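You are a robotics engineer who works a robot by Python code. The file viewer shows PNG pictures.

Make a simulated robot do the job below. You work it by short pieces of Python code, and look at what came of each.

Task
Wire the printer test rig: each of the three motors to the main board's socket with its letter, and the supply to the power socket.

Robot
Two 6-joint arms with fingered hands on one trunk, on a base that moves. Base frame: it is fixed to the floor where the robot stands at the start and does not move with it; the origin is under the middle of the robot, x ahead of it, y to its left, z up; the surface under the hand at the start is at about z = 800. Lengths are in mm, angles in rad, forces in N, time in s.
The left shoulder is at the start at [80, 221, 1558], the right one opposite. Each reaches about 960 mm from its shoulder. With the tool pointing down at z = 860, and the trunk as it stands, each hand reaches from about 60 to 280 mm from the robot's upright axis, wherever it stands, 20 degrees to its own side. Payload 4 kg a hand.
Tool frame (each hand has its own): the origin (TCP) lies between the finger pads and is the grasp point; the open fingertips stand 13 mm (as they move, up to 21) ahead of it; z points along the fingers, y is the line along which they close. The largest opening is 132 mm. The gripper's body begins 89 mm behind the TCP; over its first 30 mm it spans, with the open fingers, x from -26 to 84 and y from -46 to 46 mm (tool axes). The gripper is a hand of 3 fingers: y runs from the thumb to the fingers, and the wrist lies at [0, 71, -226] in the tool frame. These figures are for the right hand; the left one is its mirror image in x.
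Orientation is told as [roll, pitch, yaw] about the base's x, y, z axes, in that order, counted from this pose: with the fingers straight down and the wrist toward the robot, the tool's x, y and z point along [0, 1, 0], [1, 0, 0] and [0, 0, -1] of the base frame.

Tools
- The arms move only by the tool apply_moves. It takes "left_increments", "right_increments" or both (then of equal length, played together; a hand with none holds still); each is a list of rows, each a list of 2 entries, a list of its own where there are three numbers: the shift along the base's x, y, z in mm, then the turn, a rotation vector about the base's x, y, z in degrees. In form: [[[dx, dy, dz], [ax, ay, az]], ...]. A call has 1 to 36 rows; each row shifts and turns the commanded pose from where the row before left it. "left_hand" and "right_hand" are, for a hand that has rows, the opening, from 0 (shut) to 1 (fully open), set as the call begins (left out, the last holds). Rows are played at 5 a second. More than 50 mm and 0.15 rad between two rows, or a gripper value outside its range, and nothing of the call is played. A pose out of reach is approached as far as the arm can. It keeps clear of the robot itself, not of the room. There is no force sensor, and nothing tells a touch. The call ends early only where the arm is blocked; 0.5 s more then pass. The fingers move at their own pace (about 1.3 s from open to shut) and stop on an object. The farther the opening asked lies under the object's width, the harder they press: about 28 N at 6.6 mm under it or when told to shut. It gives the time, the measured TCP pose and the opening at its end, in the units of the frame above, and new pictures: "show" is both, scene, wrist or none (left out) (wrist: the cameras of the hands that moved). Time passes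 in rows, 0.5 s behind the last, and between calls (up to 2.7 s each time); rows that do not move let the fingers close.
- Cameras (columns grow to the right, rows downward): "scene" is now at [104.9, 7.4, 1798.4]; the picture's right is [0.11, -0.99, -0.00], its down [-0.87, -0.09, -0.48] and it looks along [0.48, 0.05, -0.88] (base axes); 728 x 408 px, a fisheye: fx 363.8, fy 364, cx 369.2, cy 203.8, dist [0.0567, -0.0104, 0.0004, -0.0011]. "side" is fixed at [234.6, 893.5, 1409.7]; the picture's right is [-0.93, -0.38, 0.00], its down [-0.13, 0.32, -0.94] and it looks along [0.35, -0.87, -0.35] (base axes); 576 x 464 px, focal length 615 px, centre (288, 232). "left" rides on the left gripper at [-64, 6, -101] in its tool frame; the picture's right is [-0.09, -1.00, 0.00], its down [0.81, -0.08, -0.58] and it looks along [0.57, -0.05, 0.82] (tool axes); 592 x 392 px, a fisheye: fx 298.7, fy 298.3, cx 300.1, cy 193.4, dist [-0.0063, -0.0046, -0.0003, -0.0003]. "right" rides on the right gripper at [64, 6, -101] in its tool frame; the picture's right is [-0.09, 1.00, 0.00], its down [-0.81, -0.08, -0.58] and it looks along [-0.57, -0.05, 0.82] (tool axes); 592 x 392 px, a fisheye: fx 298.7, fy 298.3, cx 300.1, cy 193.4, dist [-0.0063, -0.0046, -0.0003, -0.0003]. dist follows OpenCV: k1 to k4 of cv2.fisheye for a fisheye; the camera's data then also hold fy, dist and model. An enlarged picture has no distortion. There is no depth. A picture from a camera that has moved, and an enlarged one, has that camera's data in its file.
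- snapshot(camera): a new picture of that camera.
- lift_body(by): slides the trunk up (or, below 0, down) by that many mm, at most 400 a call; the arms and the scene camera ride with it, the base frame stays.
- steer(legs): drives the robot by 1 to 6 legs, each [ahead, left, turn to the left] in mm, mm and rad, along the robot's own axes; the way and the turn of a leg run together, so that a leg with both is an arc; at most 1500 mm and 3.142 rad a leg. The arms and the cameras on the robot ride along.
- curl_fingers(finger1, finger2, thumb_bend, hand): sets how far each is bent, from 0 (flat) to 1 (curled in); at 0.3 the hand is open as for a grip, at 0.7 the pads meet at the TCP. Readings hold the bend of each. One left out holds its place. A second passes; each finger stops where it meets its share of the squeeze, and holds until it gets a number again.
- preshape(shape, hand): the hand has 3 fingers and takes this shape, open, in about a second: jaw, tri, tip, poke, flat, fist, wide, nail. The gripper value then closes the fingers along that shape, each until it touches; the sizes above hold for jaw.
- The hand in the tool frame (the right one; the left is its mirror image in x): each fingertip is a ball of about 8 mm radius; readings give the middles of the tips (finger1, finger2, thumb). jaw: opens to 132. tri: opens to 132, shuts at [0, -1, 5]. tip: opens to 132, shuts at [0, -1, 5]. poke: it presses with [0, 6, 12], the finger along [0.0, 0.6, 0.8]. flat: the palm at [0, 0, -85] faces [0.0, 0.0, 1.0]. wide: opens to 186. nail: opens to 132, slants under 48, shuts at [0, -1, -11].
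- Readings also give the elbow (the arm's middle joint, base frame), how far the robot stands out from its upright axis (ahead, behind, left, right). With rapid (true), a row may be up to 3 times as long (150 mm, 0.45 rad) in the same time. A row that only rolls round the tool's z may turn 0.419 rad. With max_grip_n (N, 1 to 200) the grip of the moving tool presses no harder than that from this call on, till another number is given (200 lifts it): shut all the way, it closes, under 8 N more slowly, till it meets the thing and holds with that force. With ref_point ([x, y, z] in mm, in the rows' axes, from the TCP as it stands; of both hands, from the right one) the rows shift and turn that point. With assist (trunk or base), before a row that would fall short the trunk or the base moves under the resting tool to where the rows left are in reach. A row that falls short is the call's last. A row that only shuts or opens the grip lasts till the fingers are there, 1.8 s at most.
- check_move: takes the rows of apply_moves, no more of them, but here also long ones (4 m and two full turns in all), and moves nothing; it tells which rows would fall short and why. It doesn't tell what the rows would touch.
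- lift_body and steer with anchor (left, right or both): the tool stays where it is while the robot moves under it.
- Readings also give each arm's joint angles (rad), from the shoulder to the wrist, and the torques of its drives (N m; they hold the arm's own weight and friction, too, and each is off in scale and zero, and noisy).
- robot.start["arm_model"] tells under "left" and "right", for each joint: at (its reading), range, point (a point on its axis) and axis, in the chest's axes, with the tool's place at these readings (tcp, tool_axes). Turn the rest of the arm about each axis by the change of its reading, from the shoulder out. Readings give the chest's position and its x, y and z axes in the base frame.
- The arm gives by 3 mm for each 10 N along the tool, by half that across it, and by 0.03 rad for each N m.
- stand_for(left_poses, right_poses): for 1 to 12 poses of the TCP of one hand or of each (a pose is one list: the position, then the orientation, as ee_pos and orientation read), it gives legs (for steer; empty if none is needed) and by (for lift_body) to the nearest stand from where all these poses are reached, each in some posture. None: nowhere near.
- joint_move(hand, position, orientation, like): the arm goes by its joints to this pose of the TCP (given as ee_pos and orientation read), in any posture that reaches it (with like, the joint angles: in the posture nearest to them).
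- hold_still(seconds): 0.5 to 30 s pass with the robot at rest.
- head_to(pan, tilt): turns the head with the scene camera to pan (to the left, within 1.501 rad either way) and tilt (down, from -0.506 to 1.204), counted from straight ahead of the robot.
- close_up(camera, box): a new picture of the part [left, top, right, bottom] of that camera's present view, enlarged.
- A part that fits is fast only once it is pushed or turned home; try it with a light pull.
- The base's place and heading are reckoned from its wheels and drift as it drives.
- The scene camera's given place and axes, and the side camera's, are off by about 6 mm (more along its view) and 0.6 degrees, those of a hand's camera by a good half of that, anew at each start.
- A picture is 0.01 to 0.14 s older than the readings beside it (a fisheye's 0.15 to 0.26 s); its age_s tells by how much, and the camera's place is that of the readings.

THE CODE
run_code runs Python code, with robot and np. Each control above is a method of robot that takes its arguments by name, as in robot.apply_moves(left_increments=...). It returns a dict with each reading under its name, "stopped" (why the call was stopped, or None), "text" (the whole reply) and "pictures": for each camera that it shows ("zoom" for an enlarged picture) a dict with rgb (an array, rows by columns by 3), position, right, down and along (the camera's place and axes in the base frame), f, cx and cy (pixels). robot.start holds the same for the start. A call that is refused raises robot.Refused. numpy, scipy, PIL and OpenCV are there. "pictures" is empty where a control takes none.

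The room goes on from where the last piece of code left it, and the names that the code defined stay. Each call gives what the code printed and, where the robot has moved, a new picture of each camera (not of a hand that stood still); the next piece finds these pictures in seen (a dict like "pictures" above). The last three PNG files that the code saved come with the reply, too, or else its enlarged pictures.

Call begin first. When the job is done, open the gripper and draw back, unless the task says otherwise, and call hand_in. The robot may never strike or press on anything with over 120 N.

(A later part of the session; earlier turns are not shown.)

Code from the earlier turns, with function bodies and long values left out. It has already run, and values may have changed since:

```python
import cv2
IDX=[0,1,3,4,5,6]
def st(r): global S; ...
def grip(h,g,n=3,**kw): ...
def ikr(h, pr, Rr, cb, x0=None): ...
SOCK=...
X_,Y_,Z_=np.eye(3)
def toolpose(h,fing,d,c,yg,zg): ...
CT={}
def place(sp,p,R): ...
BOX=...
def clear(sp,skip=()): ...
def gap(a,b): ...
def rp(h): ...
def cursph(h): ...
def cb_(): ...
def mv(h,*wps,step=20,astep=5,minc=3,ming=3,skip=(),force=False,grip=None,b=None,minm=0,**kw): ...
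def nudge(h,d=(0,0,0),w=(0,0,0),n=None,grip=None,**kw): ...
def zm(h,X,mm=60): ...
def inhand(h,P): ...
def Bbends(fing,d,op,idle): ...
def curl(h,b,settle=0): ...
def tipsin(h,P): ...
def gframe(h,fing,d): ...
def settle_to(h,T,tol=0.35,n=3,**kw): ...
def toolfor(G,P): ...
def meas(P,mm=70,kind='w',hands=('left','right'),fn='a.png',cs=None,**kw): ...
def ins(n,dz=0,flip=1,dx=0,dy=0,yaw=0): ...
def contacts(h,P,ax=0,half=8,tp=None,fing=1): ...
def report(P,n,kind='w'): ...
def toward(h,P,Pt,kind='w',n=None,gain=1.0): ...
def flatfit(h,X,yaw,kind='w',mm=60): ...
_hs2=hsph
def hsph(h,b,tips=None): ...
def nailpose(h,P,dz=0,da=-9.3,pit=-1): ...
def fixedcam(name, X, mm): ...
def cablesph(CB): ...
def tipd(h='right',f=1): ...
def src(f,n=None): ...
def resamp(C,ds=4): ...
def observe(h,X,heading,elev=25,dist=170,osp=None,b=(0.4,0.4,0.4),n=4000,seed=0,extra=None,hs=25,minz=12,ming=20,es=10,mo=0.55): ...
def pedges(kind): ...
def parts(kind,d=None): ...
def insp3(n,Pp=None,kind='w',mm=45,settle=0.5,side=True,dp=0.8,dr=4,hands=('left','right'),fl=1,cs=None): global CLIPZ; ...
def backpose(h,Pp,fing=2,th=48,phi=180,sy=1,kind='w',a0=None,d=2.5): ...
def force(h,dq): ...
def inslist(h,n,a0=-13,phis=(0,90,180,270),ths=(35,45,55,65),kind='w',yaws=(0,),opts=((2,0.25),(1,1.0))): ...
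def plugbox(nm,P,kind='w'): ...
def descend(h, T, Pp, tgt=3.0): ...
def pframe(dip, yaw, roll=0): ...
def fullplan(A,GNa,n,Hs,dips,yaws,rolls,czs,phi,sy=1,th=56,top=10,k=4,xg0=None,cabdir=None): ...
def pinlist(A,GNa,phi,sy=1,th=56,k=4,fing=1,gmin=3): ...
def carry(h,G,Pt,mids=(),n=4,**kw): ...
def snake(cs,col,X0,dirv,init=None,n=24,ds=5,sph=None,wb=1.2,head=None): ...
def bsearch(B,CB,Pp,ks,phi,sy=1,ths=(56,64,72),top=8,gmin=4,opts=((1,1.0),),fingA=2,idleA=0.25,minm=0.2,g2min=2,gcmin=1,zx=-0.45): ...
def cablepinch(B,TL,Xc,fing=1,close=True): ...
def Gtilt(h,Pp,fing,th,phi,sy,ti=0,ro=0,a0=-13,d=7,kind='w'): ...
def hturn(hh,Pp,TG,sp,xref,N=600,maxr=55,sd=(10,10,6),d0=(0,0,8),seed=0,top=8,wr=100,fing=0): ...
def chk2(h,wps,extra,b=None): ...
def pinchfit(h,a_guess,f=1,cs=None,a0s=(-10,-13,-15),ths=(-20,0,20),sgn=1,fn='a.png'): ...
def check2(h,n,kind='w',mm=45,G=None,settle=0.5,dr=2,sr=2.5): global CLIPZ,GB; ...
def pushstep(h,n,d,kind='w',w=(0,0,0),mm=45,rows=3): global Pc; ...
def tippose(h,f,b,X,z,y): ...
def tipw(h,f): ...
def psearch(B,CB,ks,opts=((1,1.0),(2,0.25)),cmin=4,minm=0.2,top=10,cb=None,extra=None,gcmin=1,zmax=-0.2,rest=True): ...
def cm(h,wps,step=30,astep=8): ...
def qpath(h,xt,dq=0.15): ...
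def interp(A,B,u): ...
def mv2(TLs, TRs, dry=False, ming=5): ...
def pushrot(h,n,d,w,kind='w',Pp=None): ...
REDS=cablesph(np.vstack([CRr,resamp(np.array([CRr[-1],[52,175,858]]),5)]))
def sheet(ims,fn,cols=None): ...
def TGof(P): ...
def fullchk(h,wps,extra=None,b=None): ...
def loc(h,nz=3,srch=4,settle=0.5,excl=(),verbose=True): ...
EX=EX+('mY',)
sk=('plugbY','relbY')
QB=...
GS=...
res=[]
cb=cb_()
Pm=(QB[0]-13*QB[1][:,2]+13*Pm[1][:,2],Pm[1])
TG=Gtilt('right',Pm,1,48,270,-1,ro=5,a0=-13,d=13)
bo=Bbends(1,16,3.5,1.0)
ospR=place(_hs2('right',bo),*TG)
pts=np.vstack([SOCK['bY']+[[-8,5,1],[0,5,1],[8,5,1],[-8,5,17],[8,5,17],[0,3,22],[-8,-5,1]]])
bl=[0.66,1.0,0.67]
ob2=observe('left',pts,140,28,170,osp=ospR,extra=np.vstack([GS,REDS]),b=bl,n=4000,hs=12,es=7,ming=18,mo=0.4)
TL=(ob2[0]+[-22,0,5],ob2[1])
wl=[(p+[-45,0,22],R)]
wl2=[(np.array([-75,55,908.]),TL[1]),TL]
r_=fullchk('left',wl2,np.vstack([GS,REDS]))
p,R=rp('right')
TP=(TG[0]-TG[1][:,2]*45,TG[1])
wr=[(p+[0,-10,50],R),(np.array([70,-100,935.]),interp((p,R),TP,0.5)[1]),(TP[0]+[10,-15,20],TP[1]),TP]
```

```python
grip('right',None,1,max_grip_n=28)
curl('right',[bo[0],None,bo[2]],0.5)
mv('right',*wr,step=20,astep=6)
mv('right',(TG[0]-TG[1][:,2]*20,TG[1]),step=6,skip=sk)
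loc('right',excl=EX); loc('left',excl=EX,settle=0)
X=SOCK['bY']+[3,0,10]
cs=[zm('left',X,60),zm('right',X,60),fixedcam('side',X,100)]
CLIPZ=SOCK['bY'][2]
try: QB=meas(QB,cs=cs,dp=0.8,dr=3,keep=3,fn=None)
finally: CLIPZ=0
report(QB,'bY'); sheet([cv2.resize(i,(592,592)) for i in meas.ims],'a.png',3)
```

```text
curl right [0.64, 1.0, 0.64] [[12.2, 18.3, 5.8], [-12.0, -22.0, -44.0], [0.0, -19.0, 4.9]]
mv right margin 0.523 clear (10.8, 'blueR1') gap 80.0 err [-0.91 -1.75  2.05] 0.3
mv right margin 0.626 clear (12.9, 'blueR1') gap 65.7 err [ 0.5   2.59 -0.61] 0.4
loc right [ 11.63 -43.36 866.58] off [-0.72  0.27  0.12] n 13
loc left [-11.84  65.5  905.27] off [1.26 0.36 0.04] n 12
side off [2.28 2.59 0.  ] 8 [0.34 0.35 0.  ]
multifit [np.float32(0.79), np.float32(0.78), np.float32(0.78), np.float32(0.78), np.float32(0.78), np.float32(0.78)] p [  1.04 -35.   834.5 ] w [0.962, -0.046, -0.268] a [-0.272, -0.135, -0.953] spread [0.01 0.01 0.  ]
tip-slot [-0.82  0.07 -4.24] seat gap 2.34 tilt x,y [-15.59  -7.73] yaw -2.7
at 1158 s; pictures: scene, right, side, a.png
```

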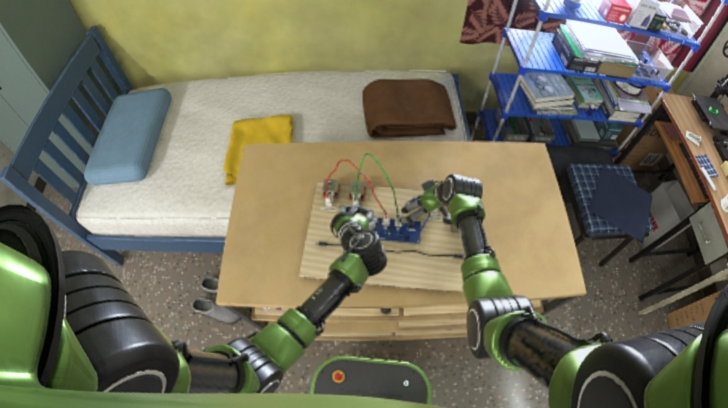

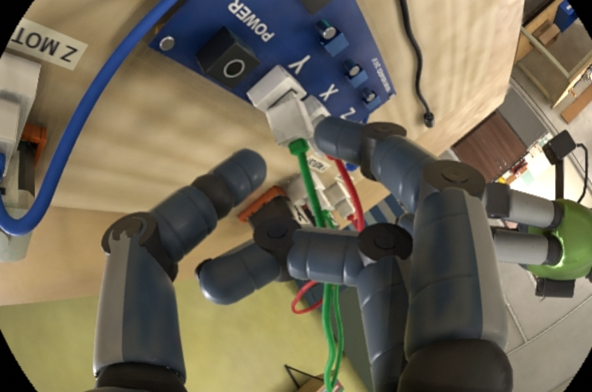

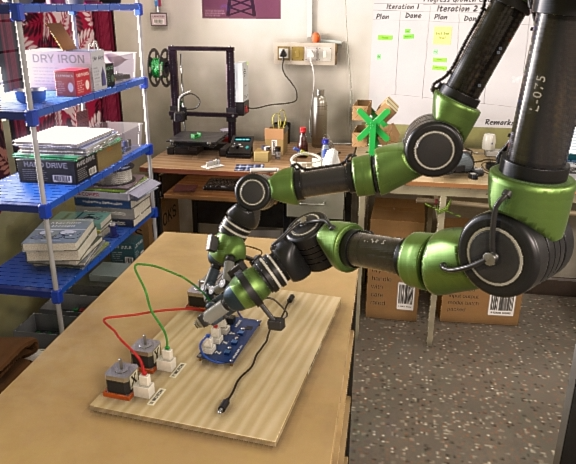

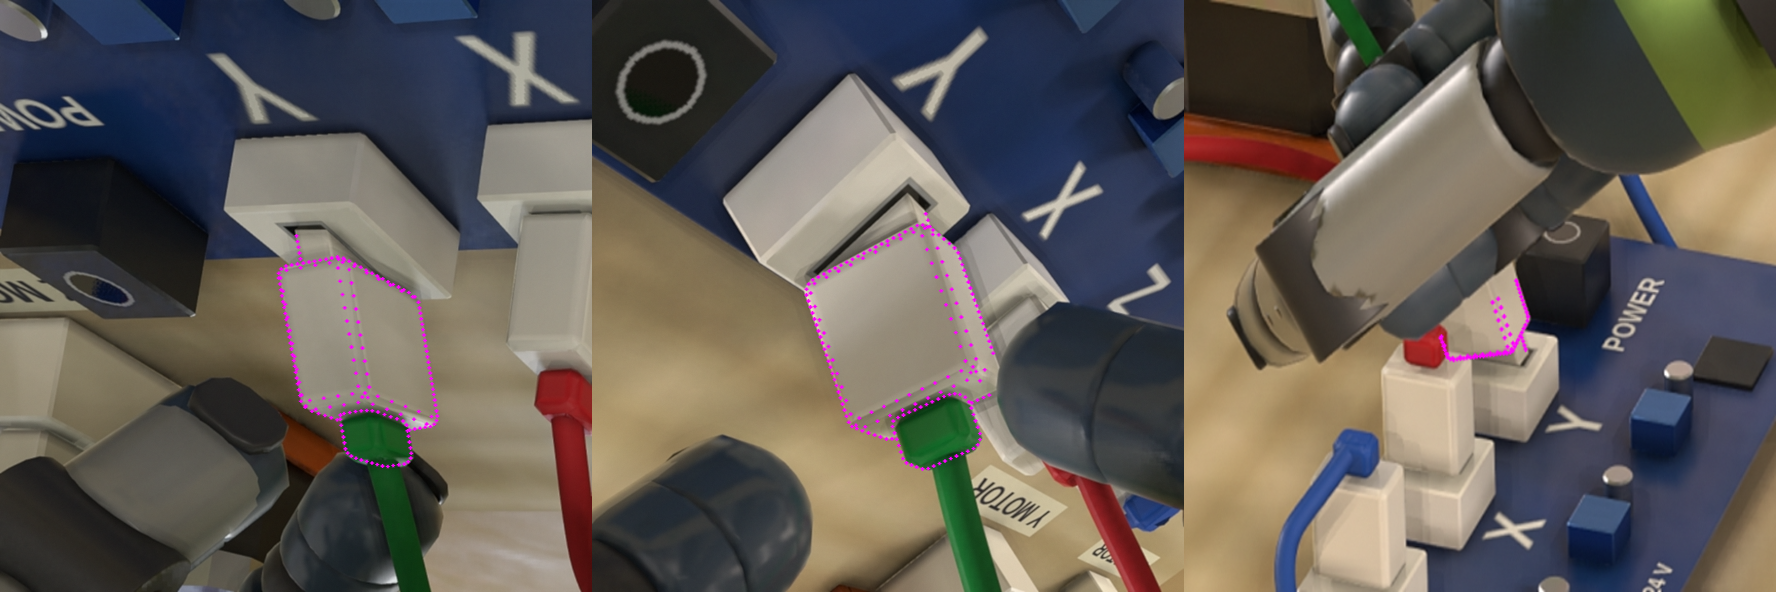

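```python
Pm=interp(QB,ins('bY',1,-1),0.25); Pm=(QB[0]-12.5*QB[1][:,2]+12.5*Pm[1][:,2],Pm[1])
TG=Gtilt('right',Pm,1,48,270,-1,ro=4,a0=-12.5,d=13)
print(contacts('right',QB,0,6.5,tp=TG), clear(place(_hs2('right',bo),*TG),sk))
mv('right',(TG[0]-TG[1][:,2]*15,TG[1]),(TG[0]-TG[1][:,2]*5,TG[1]),step=4,skip=sk,minc=0)
loc('right',excl=EX,verbose=False)
settle_to('right',TG,tol=0.4,n=2,excl=EX)
loc('left',excl=EX,settle=0,verbose=False)
cs=[zm('left',X,60),zm('right',X,60)]
CLIPZ=SOCK['bY'][2]
try: QB=meas(QB,cs=cs,dp=0.6,dr=2,keep=2)
finally: CLIPZ=0
report(QB,'bY'); print(tipsin('right',QB)); print(contacts('right',QB,0,6.5))
```

```text
[[-13.8   -0.77 -11.42  12.09]
 [ 14.8    1.18 -13.33 -13.99]] (6.1, 'bY')
mv right margin 0.639 clear (9.0, 'bY') gap 59.2 err [-0.9  -1.81  0.96] 0.1
settled right [-0.23  0.41  0.21]
multifit [np.float32(0.86), np.float32(0.86), np.float32(0.86), np.float32(0.86), np.float32(0.86), np.float32(0.86)] p [  1.04 -35.04 834.32] w [0.964, -0.027, -0.264] a [-0.265, -0.144, -0.954] spread [0.01 0.01 0.02]
tip-slot [-0.78 -0.03 -4.42] seat gap 2.16 tilt x,y [-15.18  -8.24] yaw -1.6
[[-19.08  -2.87 -13.16]
 [ 24.57  35.   -49.77]
 [ 19.62   2.94 -11.15]]
[[-13.8   -0.63 -11.71  12.4 ]
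 [ 14.8    1.81 -13.18 -13.69]]
at 1162 s; pictures: scene, right, side, a.png
```

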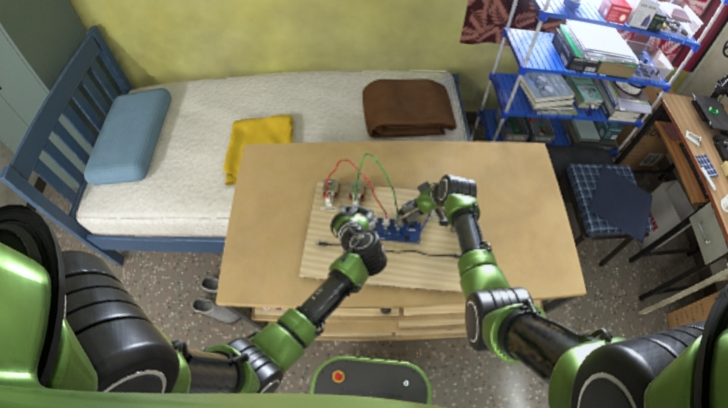

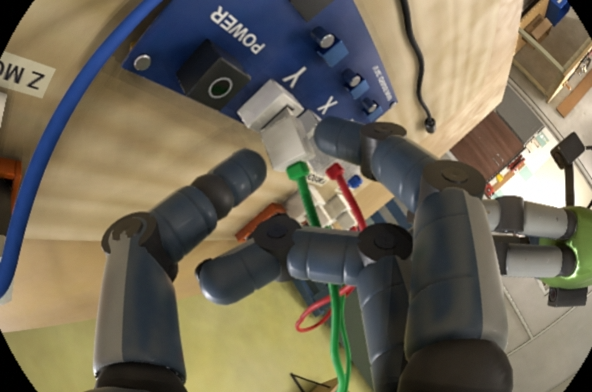

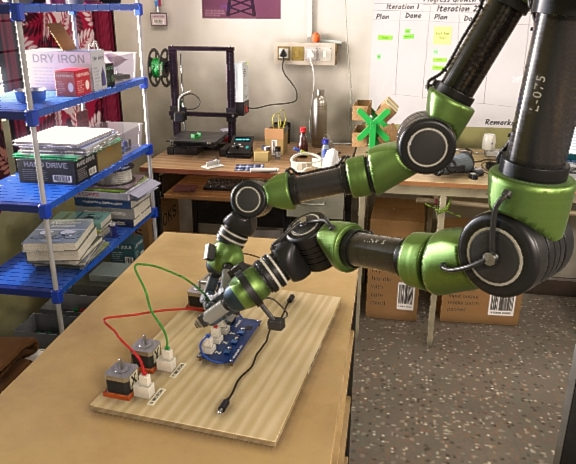

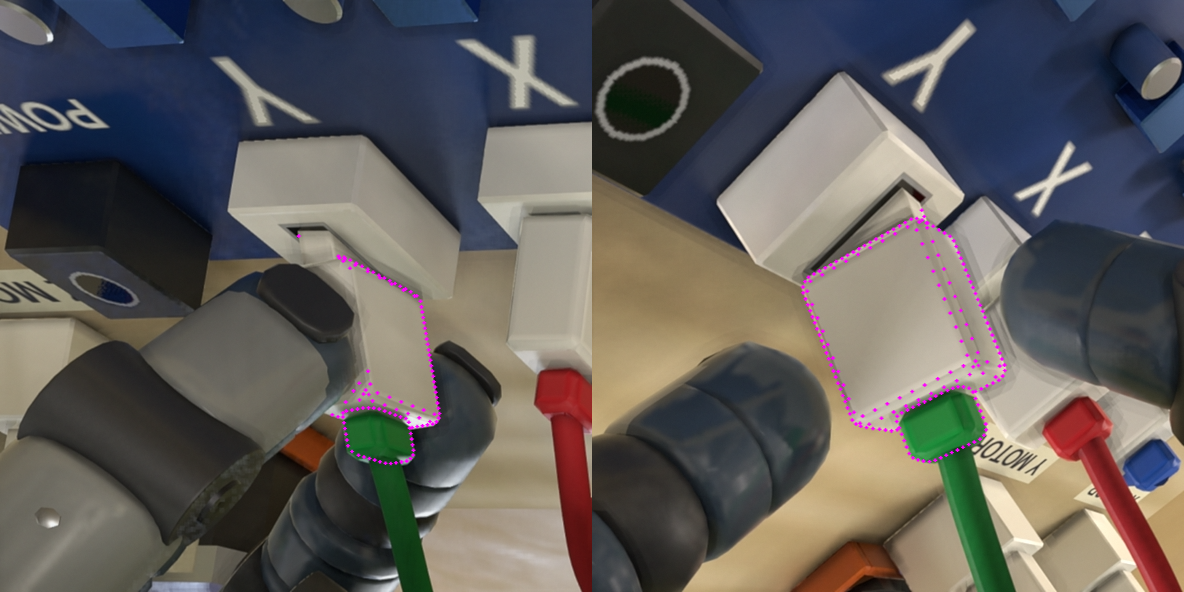

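```python
nudge('right',(0,1.3,-0.3),n=2); q0=np.array(S['right_joint torques'])
curl('right',[0.75,None,0.685],0.7); print(tipd('right',0),'F',force('right',np.array(S['right_joint torques'])-q0))
loc('right',excl=EX,settle=0,verbose=False); GB=inhand('right',QB)
Pc=check2('right','bY',mm=55,dr=5,sr=6); print(tipsin('right',Pc))
```

```text
curl right [0.68, 1.0, 0.69] [[11.8, 11.3, 4.3], [-12.0, -22.0, -44.0], [-0.6, -11.9, 5.3]]
26.3 F [-1.26  1.36  1.21]
multifit [np.float32(0.89), np.float32(0.89), np.float32(0.89), np.float32(0.89), np.float32(0.89), np.float32(0.89)] p [  1.09 -35.5  834.46] w [0.96, 0.002, -0.278] a [-0.277, -0.107, -0.955] spread [0.01 0.02 0.02]
tip-slot [-0.8  -0.24 -4.29] seat gap 2.3 tilt x,y [-15.84  -6.13] yaw 0.1
in hand [ 0.07  0.53 -0.09] [ 2.12 -0.64 -1.76]
[[-12.67  -2.05 -10.78]
 [ 23.15  32.22 -50.27]
 [ 13.42  -1.32 -12.1 ]]
at 1165 s; pictures: scene, right, side, a.png
```

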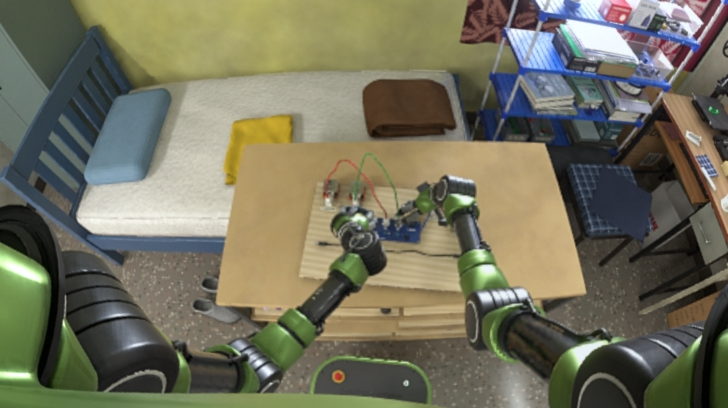

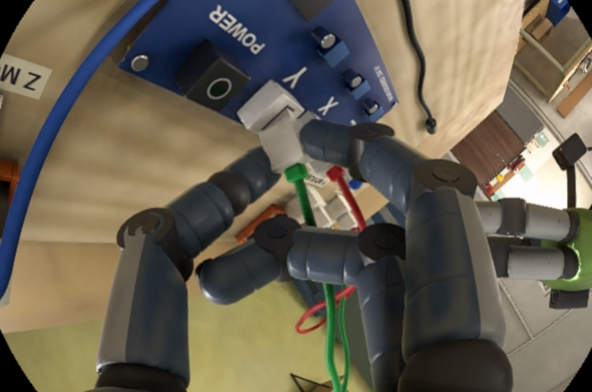

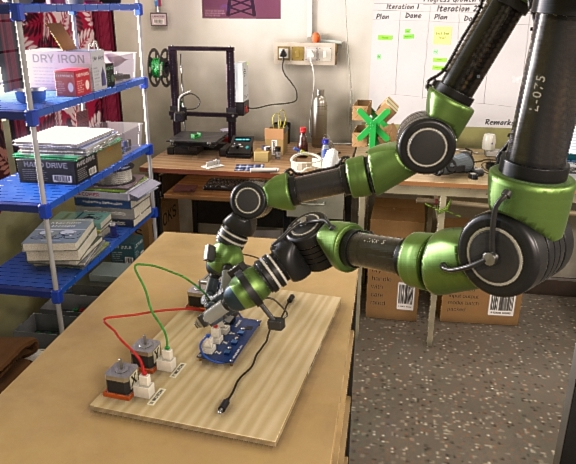

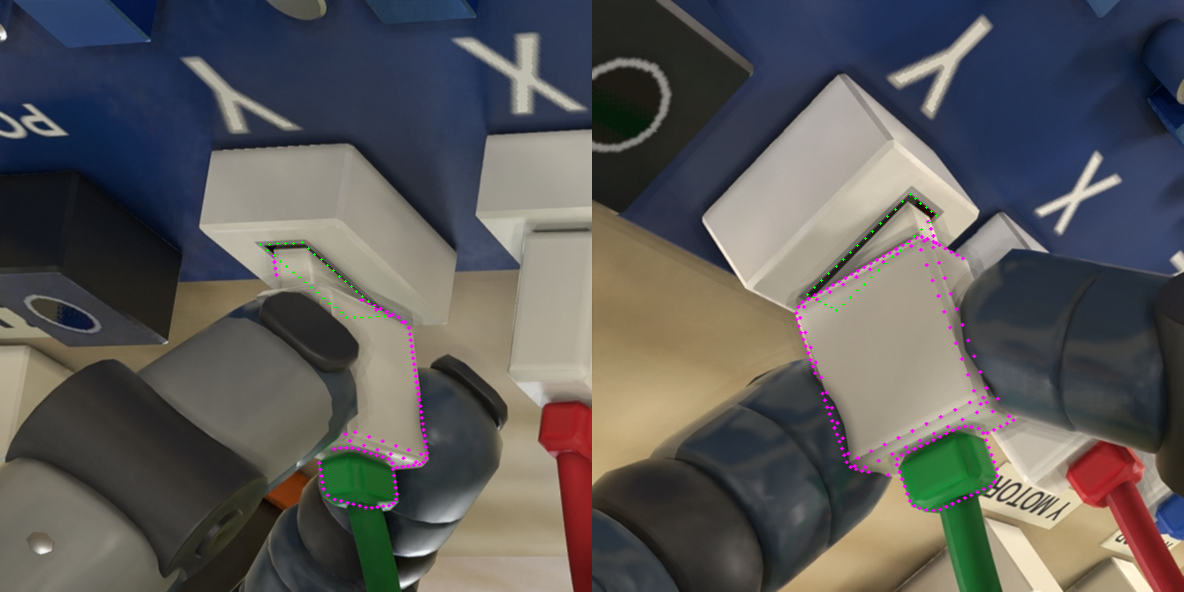

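```python
spR=hsph('right',S['right_bend'],S['right_fingertips'])
for dz in (2.3,0):
    T=toolfor(GB,ins('bY',dz,-1)); q=place(spR,*T); print(dz,clear(q,sk),round(gap(q,cursph('left')),1),round(gap(q,REDS),1),ikr('right',*T,cb_(),np.array(S['right_joint angles'])[IDX]))
Ph=interp(Pc,ins('bY',2.3,-1),0.55)
toward('right',Pc,Ph,n=5); Pc=check2('right','bY',mm=55,dr=5,sr=6); print('F',force('right',np.array(S['right_joint torques'])-q0))
```

```text
2.3 (4.4, 'bY') 61.7 27.1 (array([-0.12,  0.16,  1.11,  0.53, -0.55, -2.59]), np.float64(0.4156592800639647))
0 (2.2, 'bY') 62.1 27.7 (array([-0.12,  0.16,  1.09,  0.54, -0.54, -2.59]), np.float64(0.4075414293412405))
nudge [-3.34 -1.37  1.11] [ 3.34 -8.88 -0.55]
multifit [np.float32(0.9), np.float32(0.9), np.float32(0.9), np.float32(0.9), np.float32(0.9), np.float32(0.9)] p [  0.28 -35.28 834.69] w [0.992, 0.002, -0.124] a [-0.124, -0.057, -0.991] spread [0.02 0.02 0.01]
tip-slot [-0.56  0.32 -4.31] seat gap 2.53 tilt x,y [-7.08 -3.29] yaw 0.1
in hand [-0.33 -0.41 -0.23] [-0.21  0.    0.35]
F [-1.1  -0.21  0.57]
at 1167 s; pictures: scene, right, side, a.png
```

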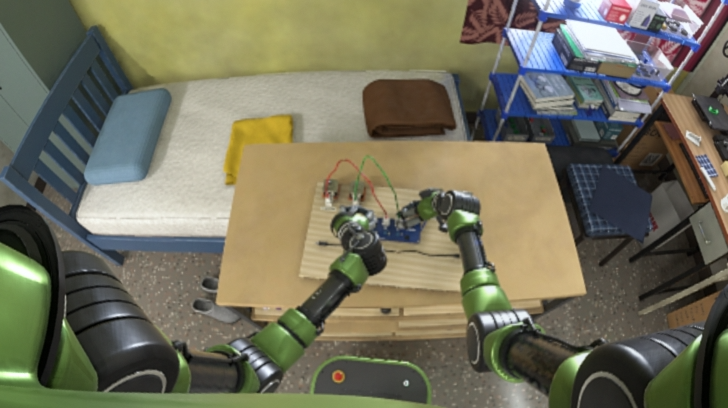

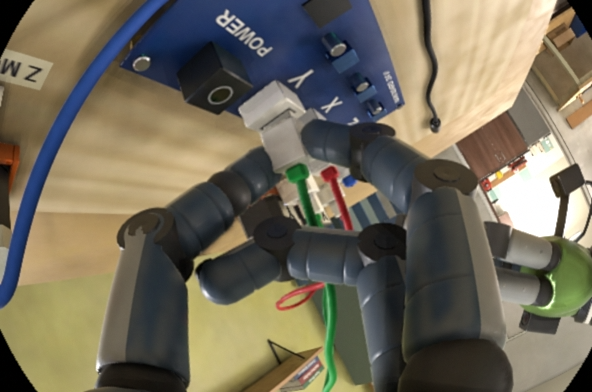

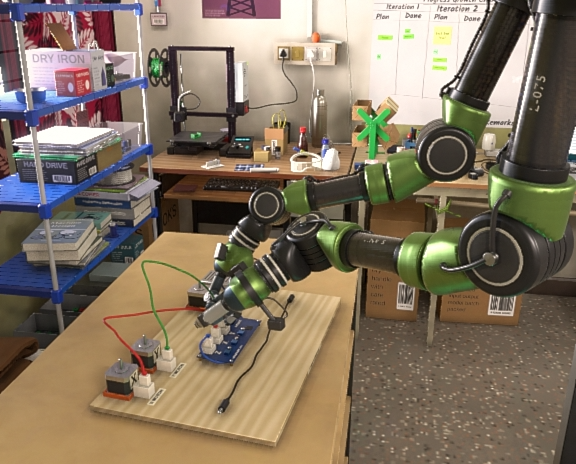

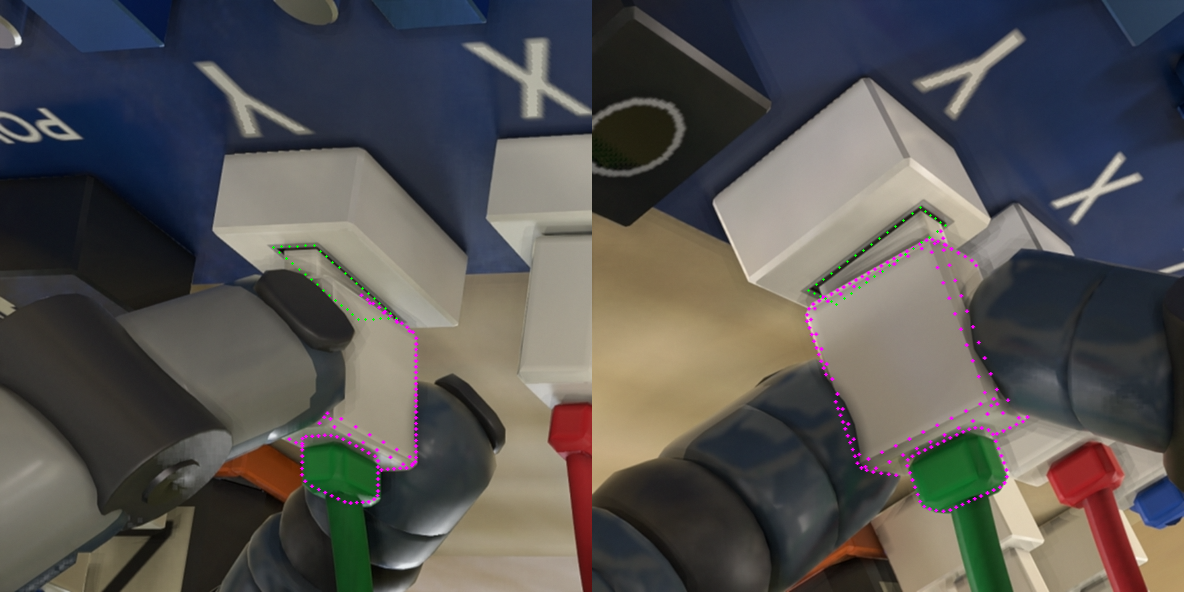

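```python
toward('right',Pc,ins('bY',2.4,-1),n=5); Pc=check2('right','bY',mm=55,dr=4,sr=5); print('F',force('right',np.array(S['right_joint torques'])-q0))
pushstep('right','bY',(0,-1.2,-5),mm=55)
```

```text
nudge [-2.57 -1.79  0.44] [ 3.28 -7.11 -0.34]
multifit [np.float32(0.9), np.float32(0.9), np.float32(0.9), np.float32(0.9), np.float32(0.9), np.float32(0.9)] p [ -0.2  -35.59 834.94] w [1.0, -0.018, 0.016] a [0.016, 0.012, -1.0] spread [0.01 0.01 0.01]
tip-slot [-0.07  0.49 -4.12] seat gap 2.78 tilt x,y [0.92 0.71] yaw -1.0
in hand [-0.06 -0.01 -0.41] [0.53 0.85 0.55]
F [-5.71 -2.98  1.42]
multifit [np.float32(0.88), np.float32(0.88), np.float32(0.88), np.float32(0.88), np.float32(0.88), np.float32(0.88)] p [ -0.46 -35.59 834.99] w [0.998, -0.049, 0.033] a [0.035, 0.033, -0.999] spread [0.03 0.03 0.02]
tip-slot [-0.2   0.63 -4.06] seat gap 2.83 tilt x,y [1.98 1.87] yaw -2.8
in hand [-1.04 -0.56 -1.28] [0.98 0.86 1.77]
F [-6.39 -3.24 -5.04] [[-12.0, -22.0, -44.0], [-0.2, -10.0, 4.1]] [0.67, 1.0, 0.7]
at 1171 s; pictures: scene, right, side, a.png
```

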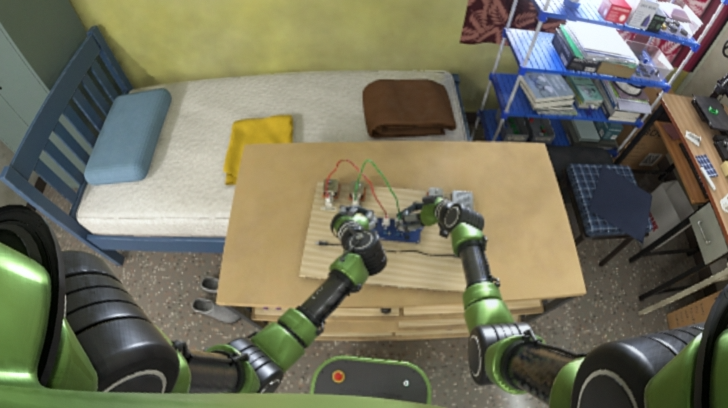

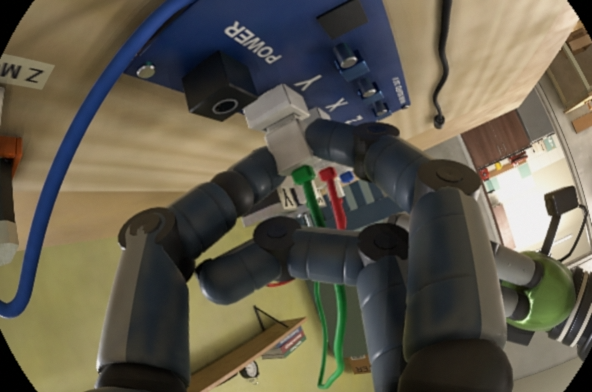

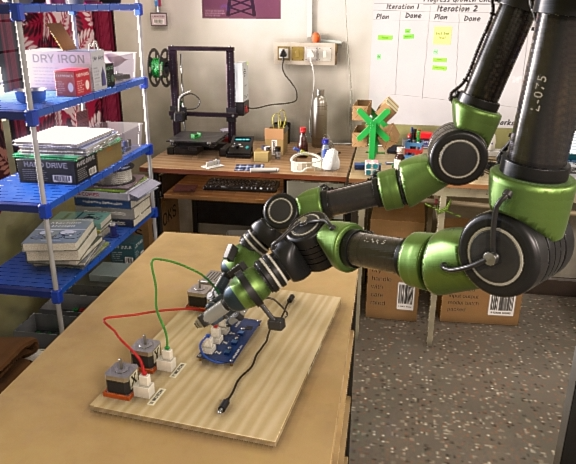

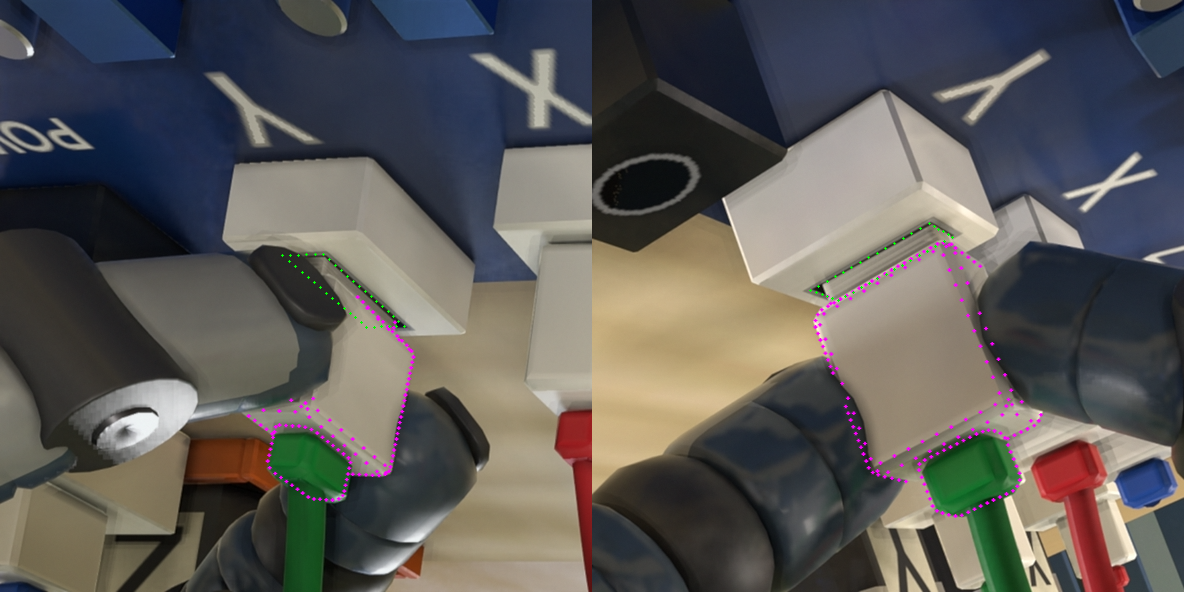

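```python
pushstep('right','bY',(1.0,-0.3,-6),mm=55); print(tipsin('right',Pc))
```

```text
multifit [np.float32(0.88), np.float32(0.88), np.float32(0.88), np.float32(0.88), np.float32(0.88), np.float32(0.88)] p [ -0.06 -35.97 831.64] w [0.997, -0.072, 0.01] a [0.011, 0.012, -1.0] spread [0.03 0.05 0.01]
tip-slot [ 0.03  0.12 -7.42] seat gap -0.52 tilt x,y [0.63 0.71] yaw -4.1
in hand [-1.59  0.2  -1.38] [-1.36 -1.12  1.27]
F [ -2.54  -2.57 -13.86] [[-12.0, -22.0, -44.0], [0.2, -8.9, 4.3]] [0.66, 1.0, 0.71]
[[-13.35  -1.17  -9.33]
 [ 28.89  31.17 -46.77]
 [ 13.74  -1.75 -10.23]]
at 1173 s; pictures: scene, right, side, a.png
```

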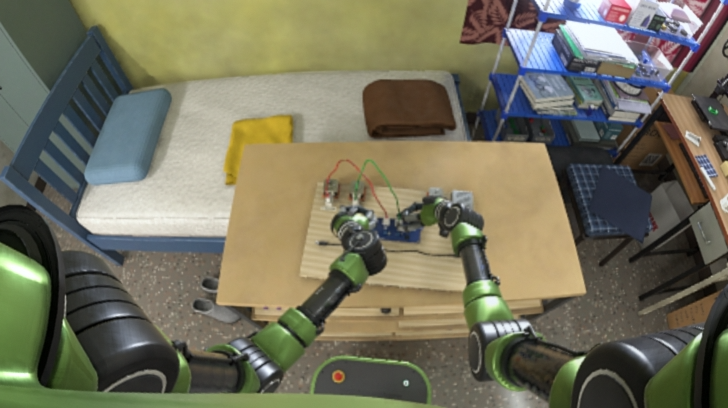

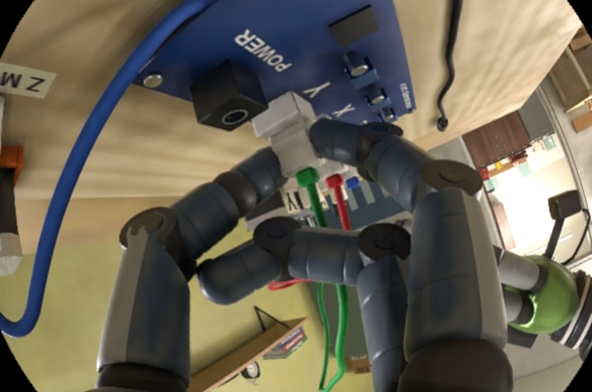

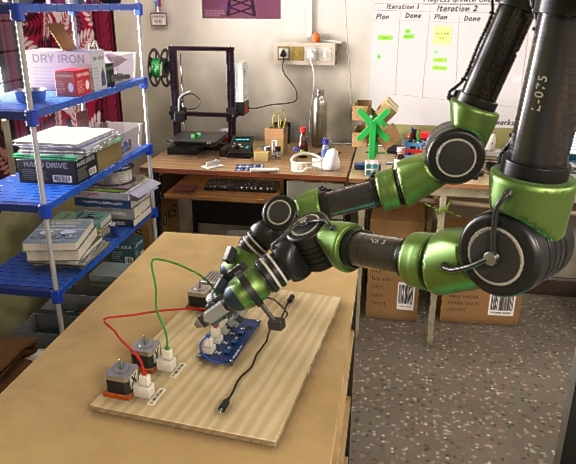

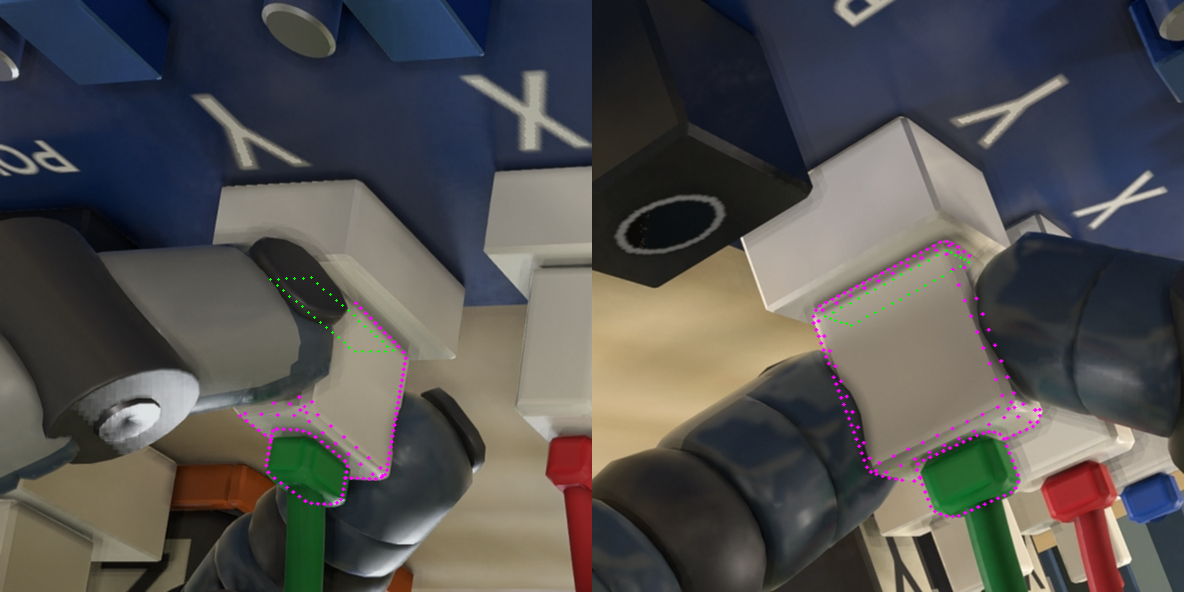

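```python
def Fr(h): st(robot.hold_still(seconds=0.5)); F=force(h,np.array(S[h+'_joint torques'])-q0); print('F',F); return F
nudge('right',(0,0,-2),n=2); Fr('right')
nudge('right',(0,1.2,6),n=3); F=Fr('right')
if F[2]<1: nudge('right',(0,0.3,min(2.5,(3.5-F[2])*0.35)),n=2); F=Fr('right')
Pc=check2('right','bY',mm=55,dr=2,sr=3)
```

```text
F [ -4.13  -3.03 -13.49]
F [-9.4  -3.31  0.37]
F [-8.38 -2.25  0.68]
multifit [np.float32(0.88), np.float32(0.88), np.float32(0.88), np.float32(0.87), np.float32(0.87), np.float32(0.87)] p [ -0.05 -35.58 831.65] w [0.997, -0.075, 0.012] a [0.013, 0.009, -1.0] spread [0.08 0.22 0.03]
tip-slot [ 0.05  0.48 -7.41] seat gap -0.51 tilt x,y [0.72 0.5 ] yaw -4.3
in hand [ 0.9  -0.07  1.18] [0.13 0.09 0.23]
at 1177 s; pictures: scene, side, a.png
```

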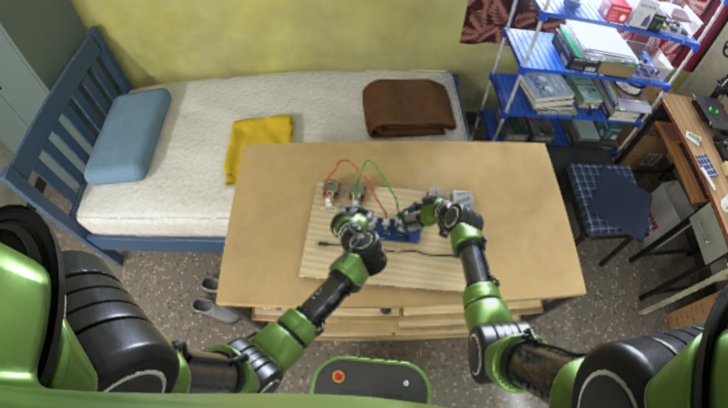

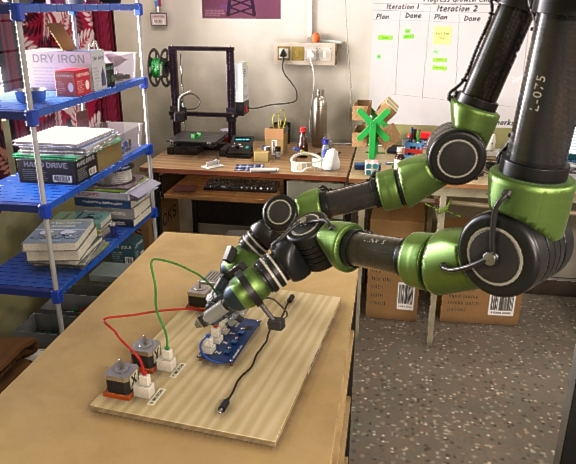

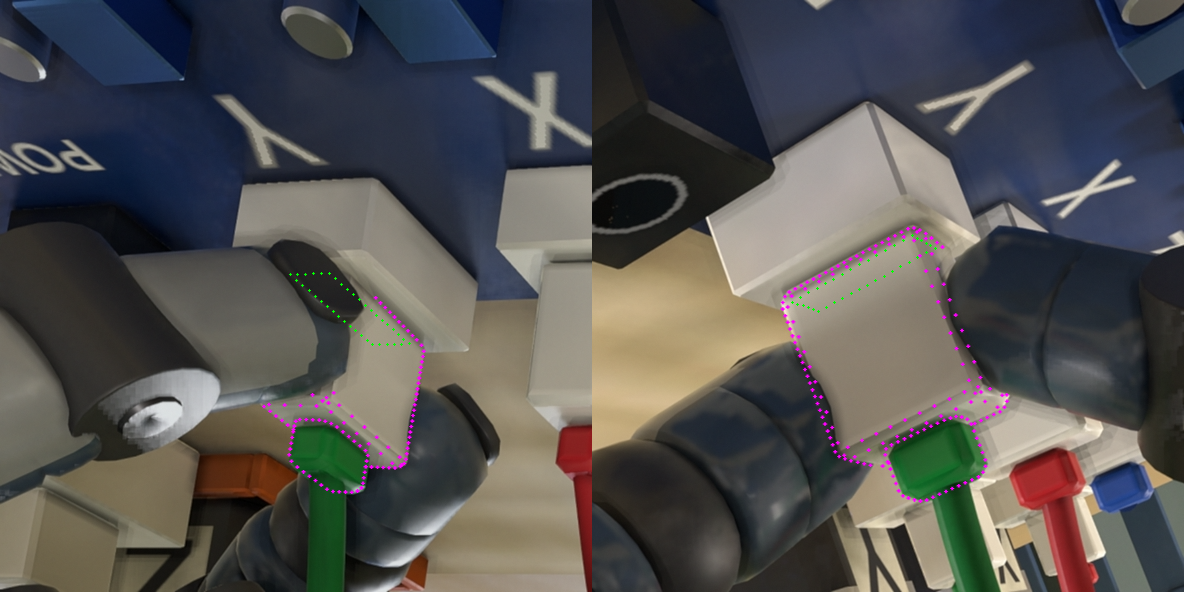

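```python
nudge('right',(2.5,0.5,0),n=2); Fr('right')
curl('right',[0.62,None,0.645],0.8)
p,R=rp('right')
mv('right',(p-R[:,2]*6+Z_*2,R),(p-R[:,2]*16+Z_*3,R),(p-R[:,2]*36+Z_*6,R),step=6,minc=-3,skip=sk)
QB=insp3('bY',ins('bY',0,-1),fl=-1,dr=3)
```

```text
F [-1.45 -0.49 -2.03]
curl right [0.62, 1.0, 0.64] [[12.2, 21.3, 6.6], [-12.0, -22.0, -44.0], [-0.4, -18.6, 4.4]]
mv right margin 0.378 clear (7.0, 'blueR1') gap 65.1 err [-2.49 -0.3  -1.65] 0.2
side off [2.28 2.57 0.  ] 8 [0.33 0.35 0.  ]
multifit [np.float32(0.81), np.float32(0.81), np.float32(0.81), np.float32(0.81), np.float32(0.81), np.float32(0.81)] p [ -0.09 -35.62 831.78] w [0.999, -0.04, -0.005] a [-0.005, -0.005, -1.0] spread [0.   0.01 0.  ]
tip-slot [-0.12  0.35 -7.28] seat gap -0.38 tilt x,y [-0.3 -0.3] yaw -2.3
at 1182 s; pictures: scene, right, side, a.png
```

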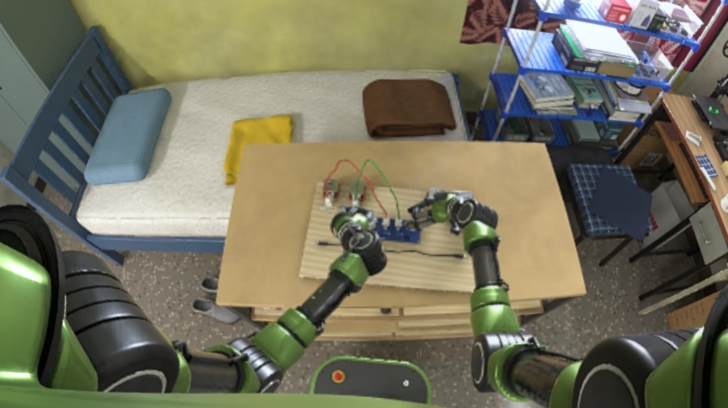

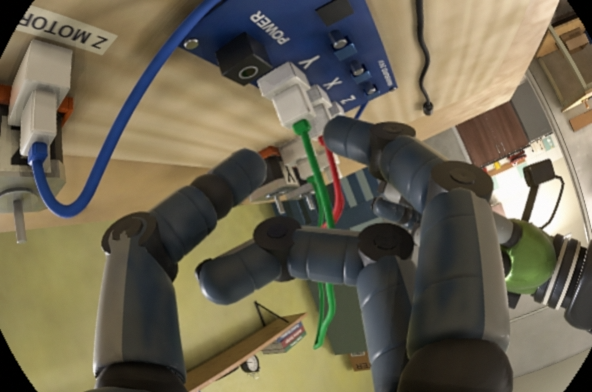

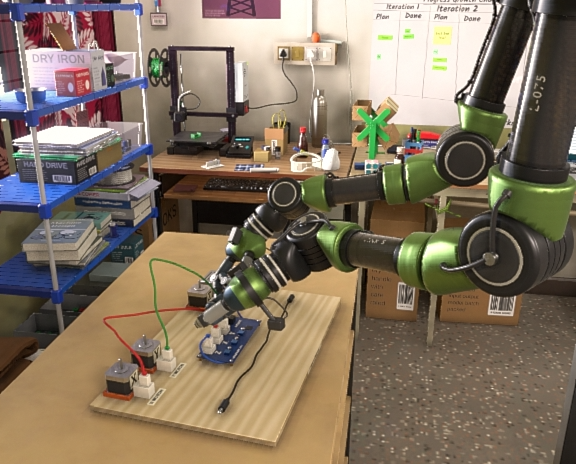

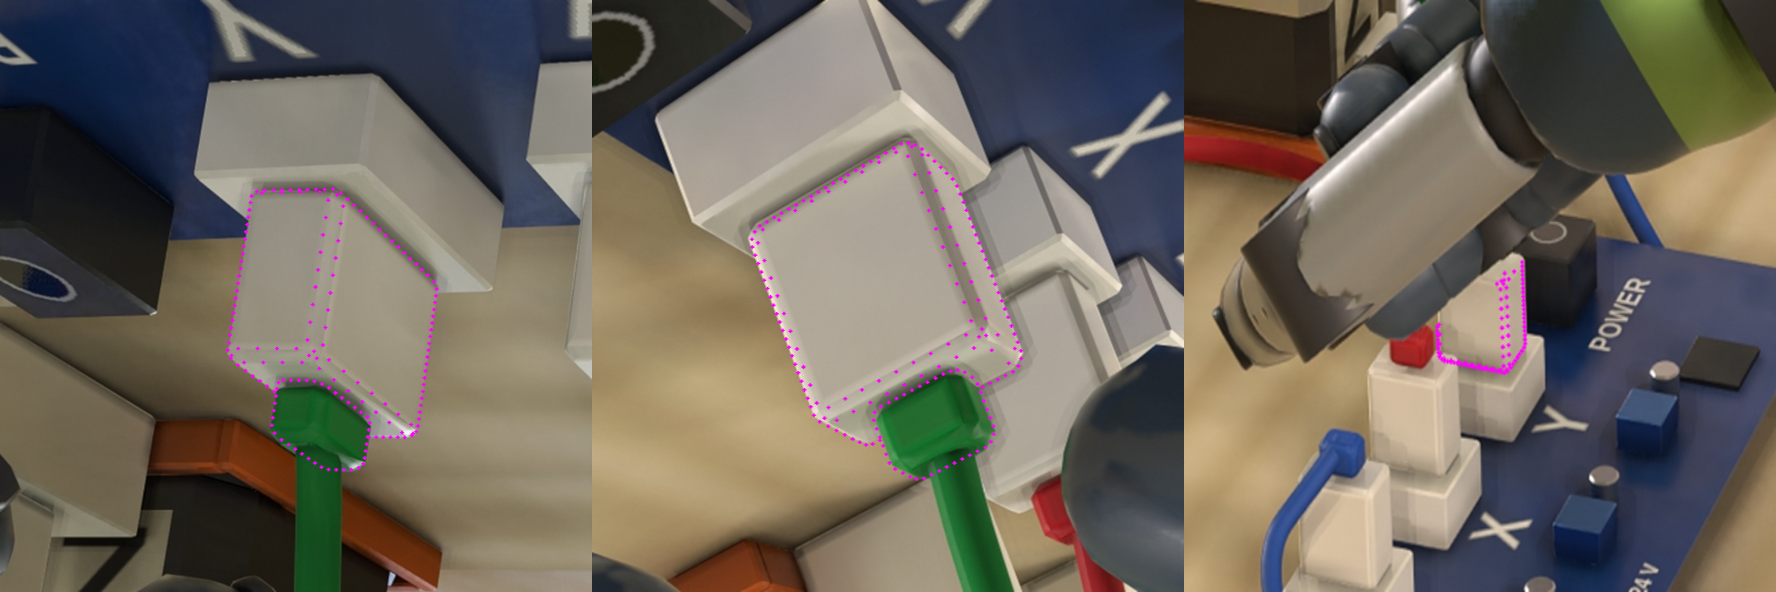

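```python
for f in (flatfit,nailpose,descend,toolpose,gframe): src(f)
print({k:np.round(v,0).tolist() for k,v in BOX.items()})
sheet([fixedcam('scene',(-30,-100,830),330)['rgb']],'a.png')
```

```text
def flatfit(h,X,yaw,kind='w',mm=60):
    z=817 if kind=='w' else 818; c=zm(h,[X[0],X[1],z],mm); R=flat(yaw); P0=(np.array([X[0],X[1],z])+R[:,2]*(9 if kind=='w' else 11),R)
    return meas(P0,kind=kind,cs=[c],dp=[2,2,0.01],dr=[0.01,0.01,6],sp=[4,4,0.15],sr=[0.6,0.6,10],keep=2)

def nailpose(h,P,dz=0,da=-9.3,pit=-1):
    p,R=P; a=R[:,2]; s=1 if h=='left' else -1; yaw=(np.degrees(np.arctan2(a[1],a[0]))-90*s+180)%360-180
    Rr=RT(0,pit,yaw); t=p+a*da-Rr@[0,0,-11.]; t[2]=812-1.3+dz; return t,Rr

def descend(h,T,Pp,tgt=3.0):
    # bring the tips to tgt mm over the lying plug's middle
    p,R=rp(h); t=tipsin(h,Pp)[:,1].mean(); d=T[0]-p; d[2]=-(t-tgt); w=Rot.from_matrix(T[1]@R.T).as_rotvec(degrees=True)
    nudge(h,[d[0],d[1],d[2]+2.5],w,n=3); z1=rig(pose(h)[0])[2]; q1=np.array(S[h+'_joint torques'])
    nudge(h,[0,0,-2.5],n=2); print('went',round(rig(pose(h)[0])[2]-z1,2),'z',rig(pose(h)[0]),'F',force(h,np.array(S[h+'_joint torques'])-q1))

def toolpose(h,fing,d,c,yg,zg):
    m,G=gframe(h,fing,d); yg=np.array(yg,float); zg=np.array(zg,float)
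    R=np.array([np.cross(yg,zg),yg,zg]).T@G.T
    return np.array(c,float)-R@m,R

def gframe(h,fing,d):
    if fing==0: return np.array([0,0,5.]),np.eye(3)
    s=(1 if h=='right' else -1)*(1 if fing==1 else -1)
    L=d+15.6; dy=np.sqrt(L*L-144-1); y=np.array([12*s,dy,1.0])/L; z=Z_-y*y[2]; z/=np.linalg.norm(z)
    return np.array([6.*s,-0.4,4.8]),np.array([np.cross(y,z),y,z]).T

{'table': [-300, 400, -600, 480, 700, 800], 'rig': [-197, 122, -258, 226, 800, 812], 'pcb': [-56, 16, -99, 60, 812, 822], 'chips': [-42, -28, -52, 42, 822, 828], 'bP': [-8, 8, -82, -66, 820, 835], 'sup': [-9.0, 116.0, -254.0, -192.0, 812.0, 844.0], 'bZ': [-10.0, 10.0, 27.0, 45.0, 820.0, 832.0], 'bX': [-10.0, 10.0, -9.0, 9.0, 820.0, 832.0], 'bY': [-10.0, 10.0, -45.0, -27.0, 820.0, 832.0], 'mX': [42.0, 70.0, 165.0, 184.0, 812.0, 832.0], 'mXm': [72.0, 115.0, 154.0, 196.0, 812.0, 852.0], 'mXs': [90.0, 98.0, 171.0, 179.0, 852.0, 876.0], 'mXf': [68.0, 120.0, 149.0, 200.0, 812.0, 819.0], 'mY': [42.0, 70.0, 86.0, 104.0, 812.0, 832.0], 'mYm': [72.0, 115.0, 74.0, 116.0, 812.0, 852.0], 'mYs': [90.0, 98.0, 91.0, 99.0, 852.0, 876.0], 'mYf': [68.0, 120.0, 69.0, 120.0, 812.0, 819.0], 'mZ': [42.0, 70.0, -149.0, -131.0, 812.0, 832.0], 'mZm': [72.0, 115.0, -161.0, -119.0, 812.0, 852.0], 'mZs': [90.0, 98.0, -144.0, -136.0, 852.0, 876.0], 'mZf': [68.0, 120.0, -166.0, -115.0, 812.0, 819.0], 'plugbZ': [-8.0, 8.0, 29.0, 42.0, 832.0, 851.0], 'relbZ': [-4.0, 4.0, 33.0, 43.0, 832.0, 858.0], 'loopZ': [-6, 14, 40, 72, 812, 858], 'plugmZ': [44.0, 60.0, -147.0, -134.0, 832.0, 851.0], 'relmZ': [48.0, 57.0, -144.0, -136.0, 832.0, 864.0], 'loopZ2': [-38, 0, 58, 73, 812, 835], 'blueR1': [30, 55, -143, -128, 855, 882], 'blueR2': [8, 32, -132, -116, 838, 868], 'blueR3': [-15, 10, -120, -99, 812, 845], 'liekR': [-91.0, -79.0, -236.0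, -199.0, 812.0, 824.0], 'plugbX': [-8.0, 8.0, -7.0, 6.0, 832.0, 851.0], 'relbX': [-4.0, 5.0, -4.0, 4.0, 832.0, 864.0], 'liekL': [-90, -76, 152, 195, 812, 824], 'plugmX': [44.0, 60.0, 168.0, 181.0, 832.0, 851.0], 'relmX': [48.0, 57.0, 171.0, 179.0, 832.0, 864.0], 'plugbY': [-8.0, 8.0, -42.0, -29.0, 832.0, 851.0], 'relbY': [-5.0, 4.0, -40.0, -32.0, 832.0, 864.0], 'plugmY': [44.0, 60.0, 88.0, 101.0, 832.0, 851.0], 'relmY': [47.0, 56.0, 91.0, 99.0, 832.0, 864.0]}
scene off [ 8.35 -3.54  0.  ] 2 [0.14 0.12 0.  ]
at 1182 s; pictures: a.png
```

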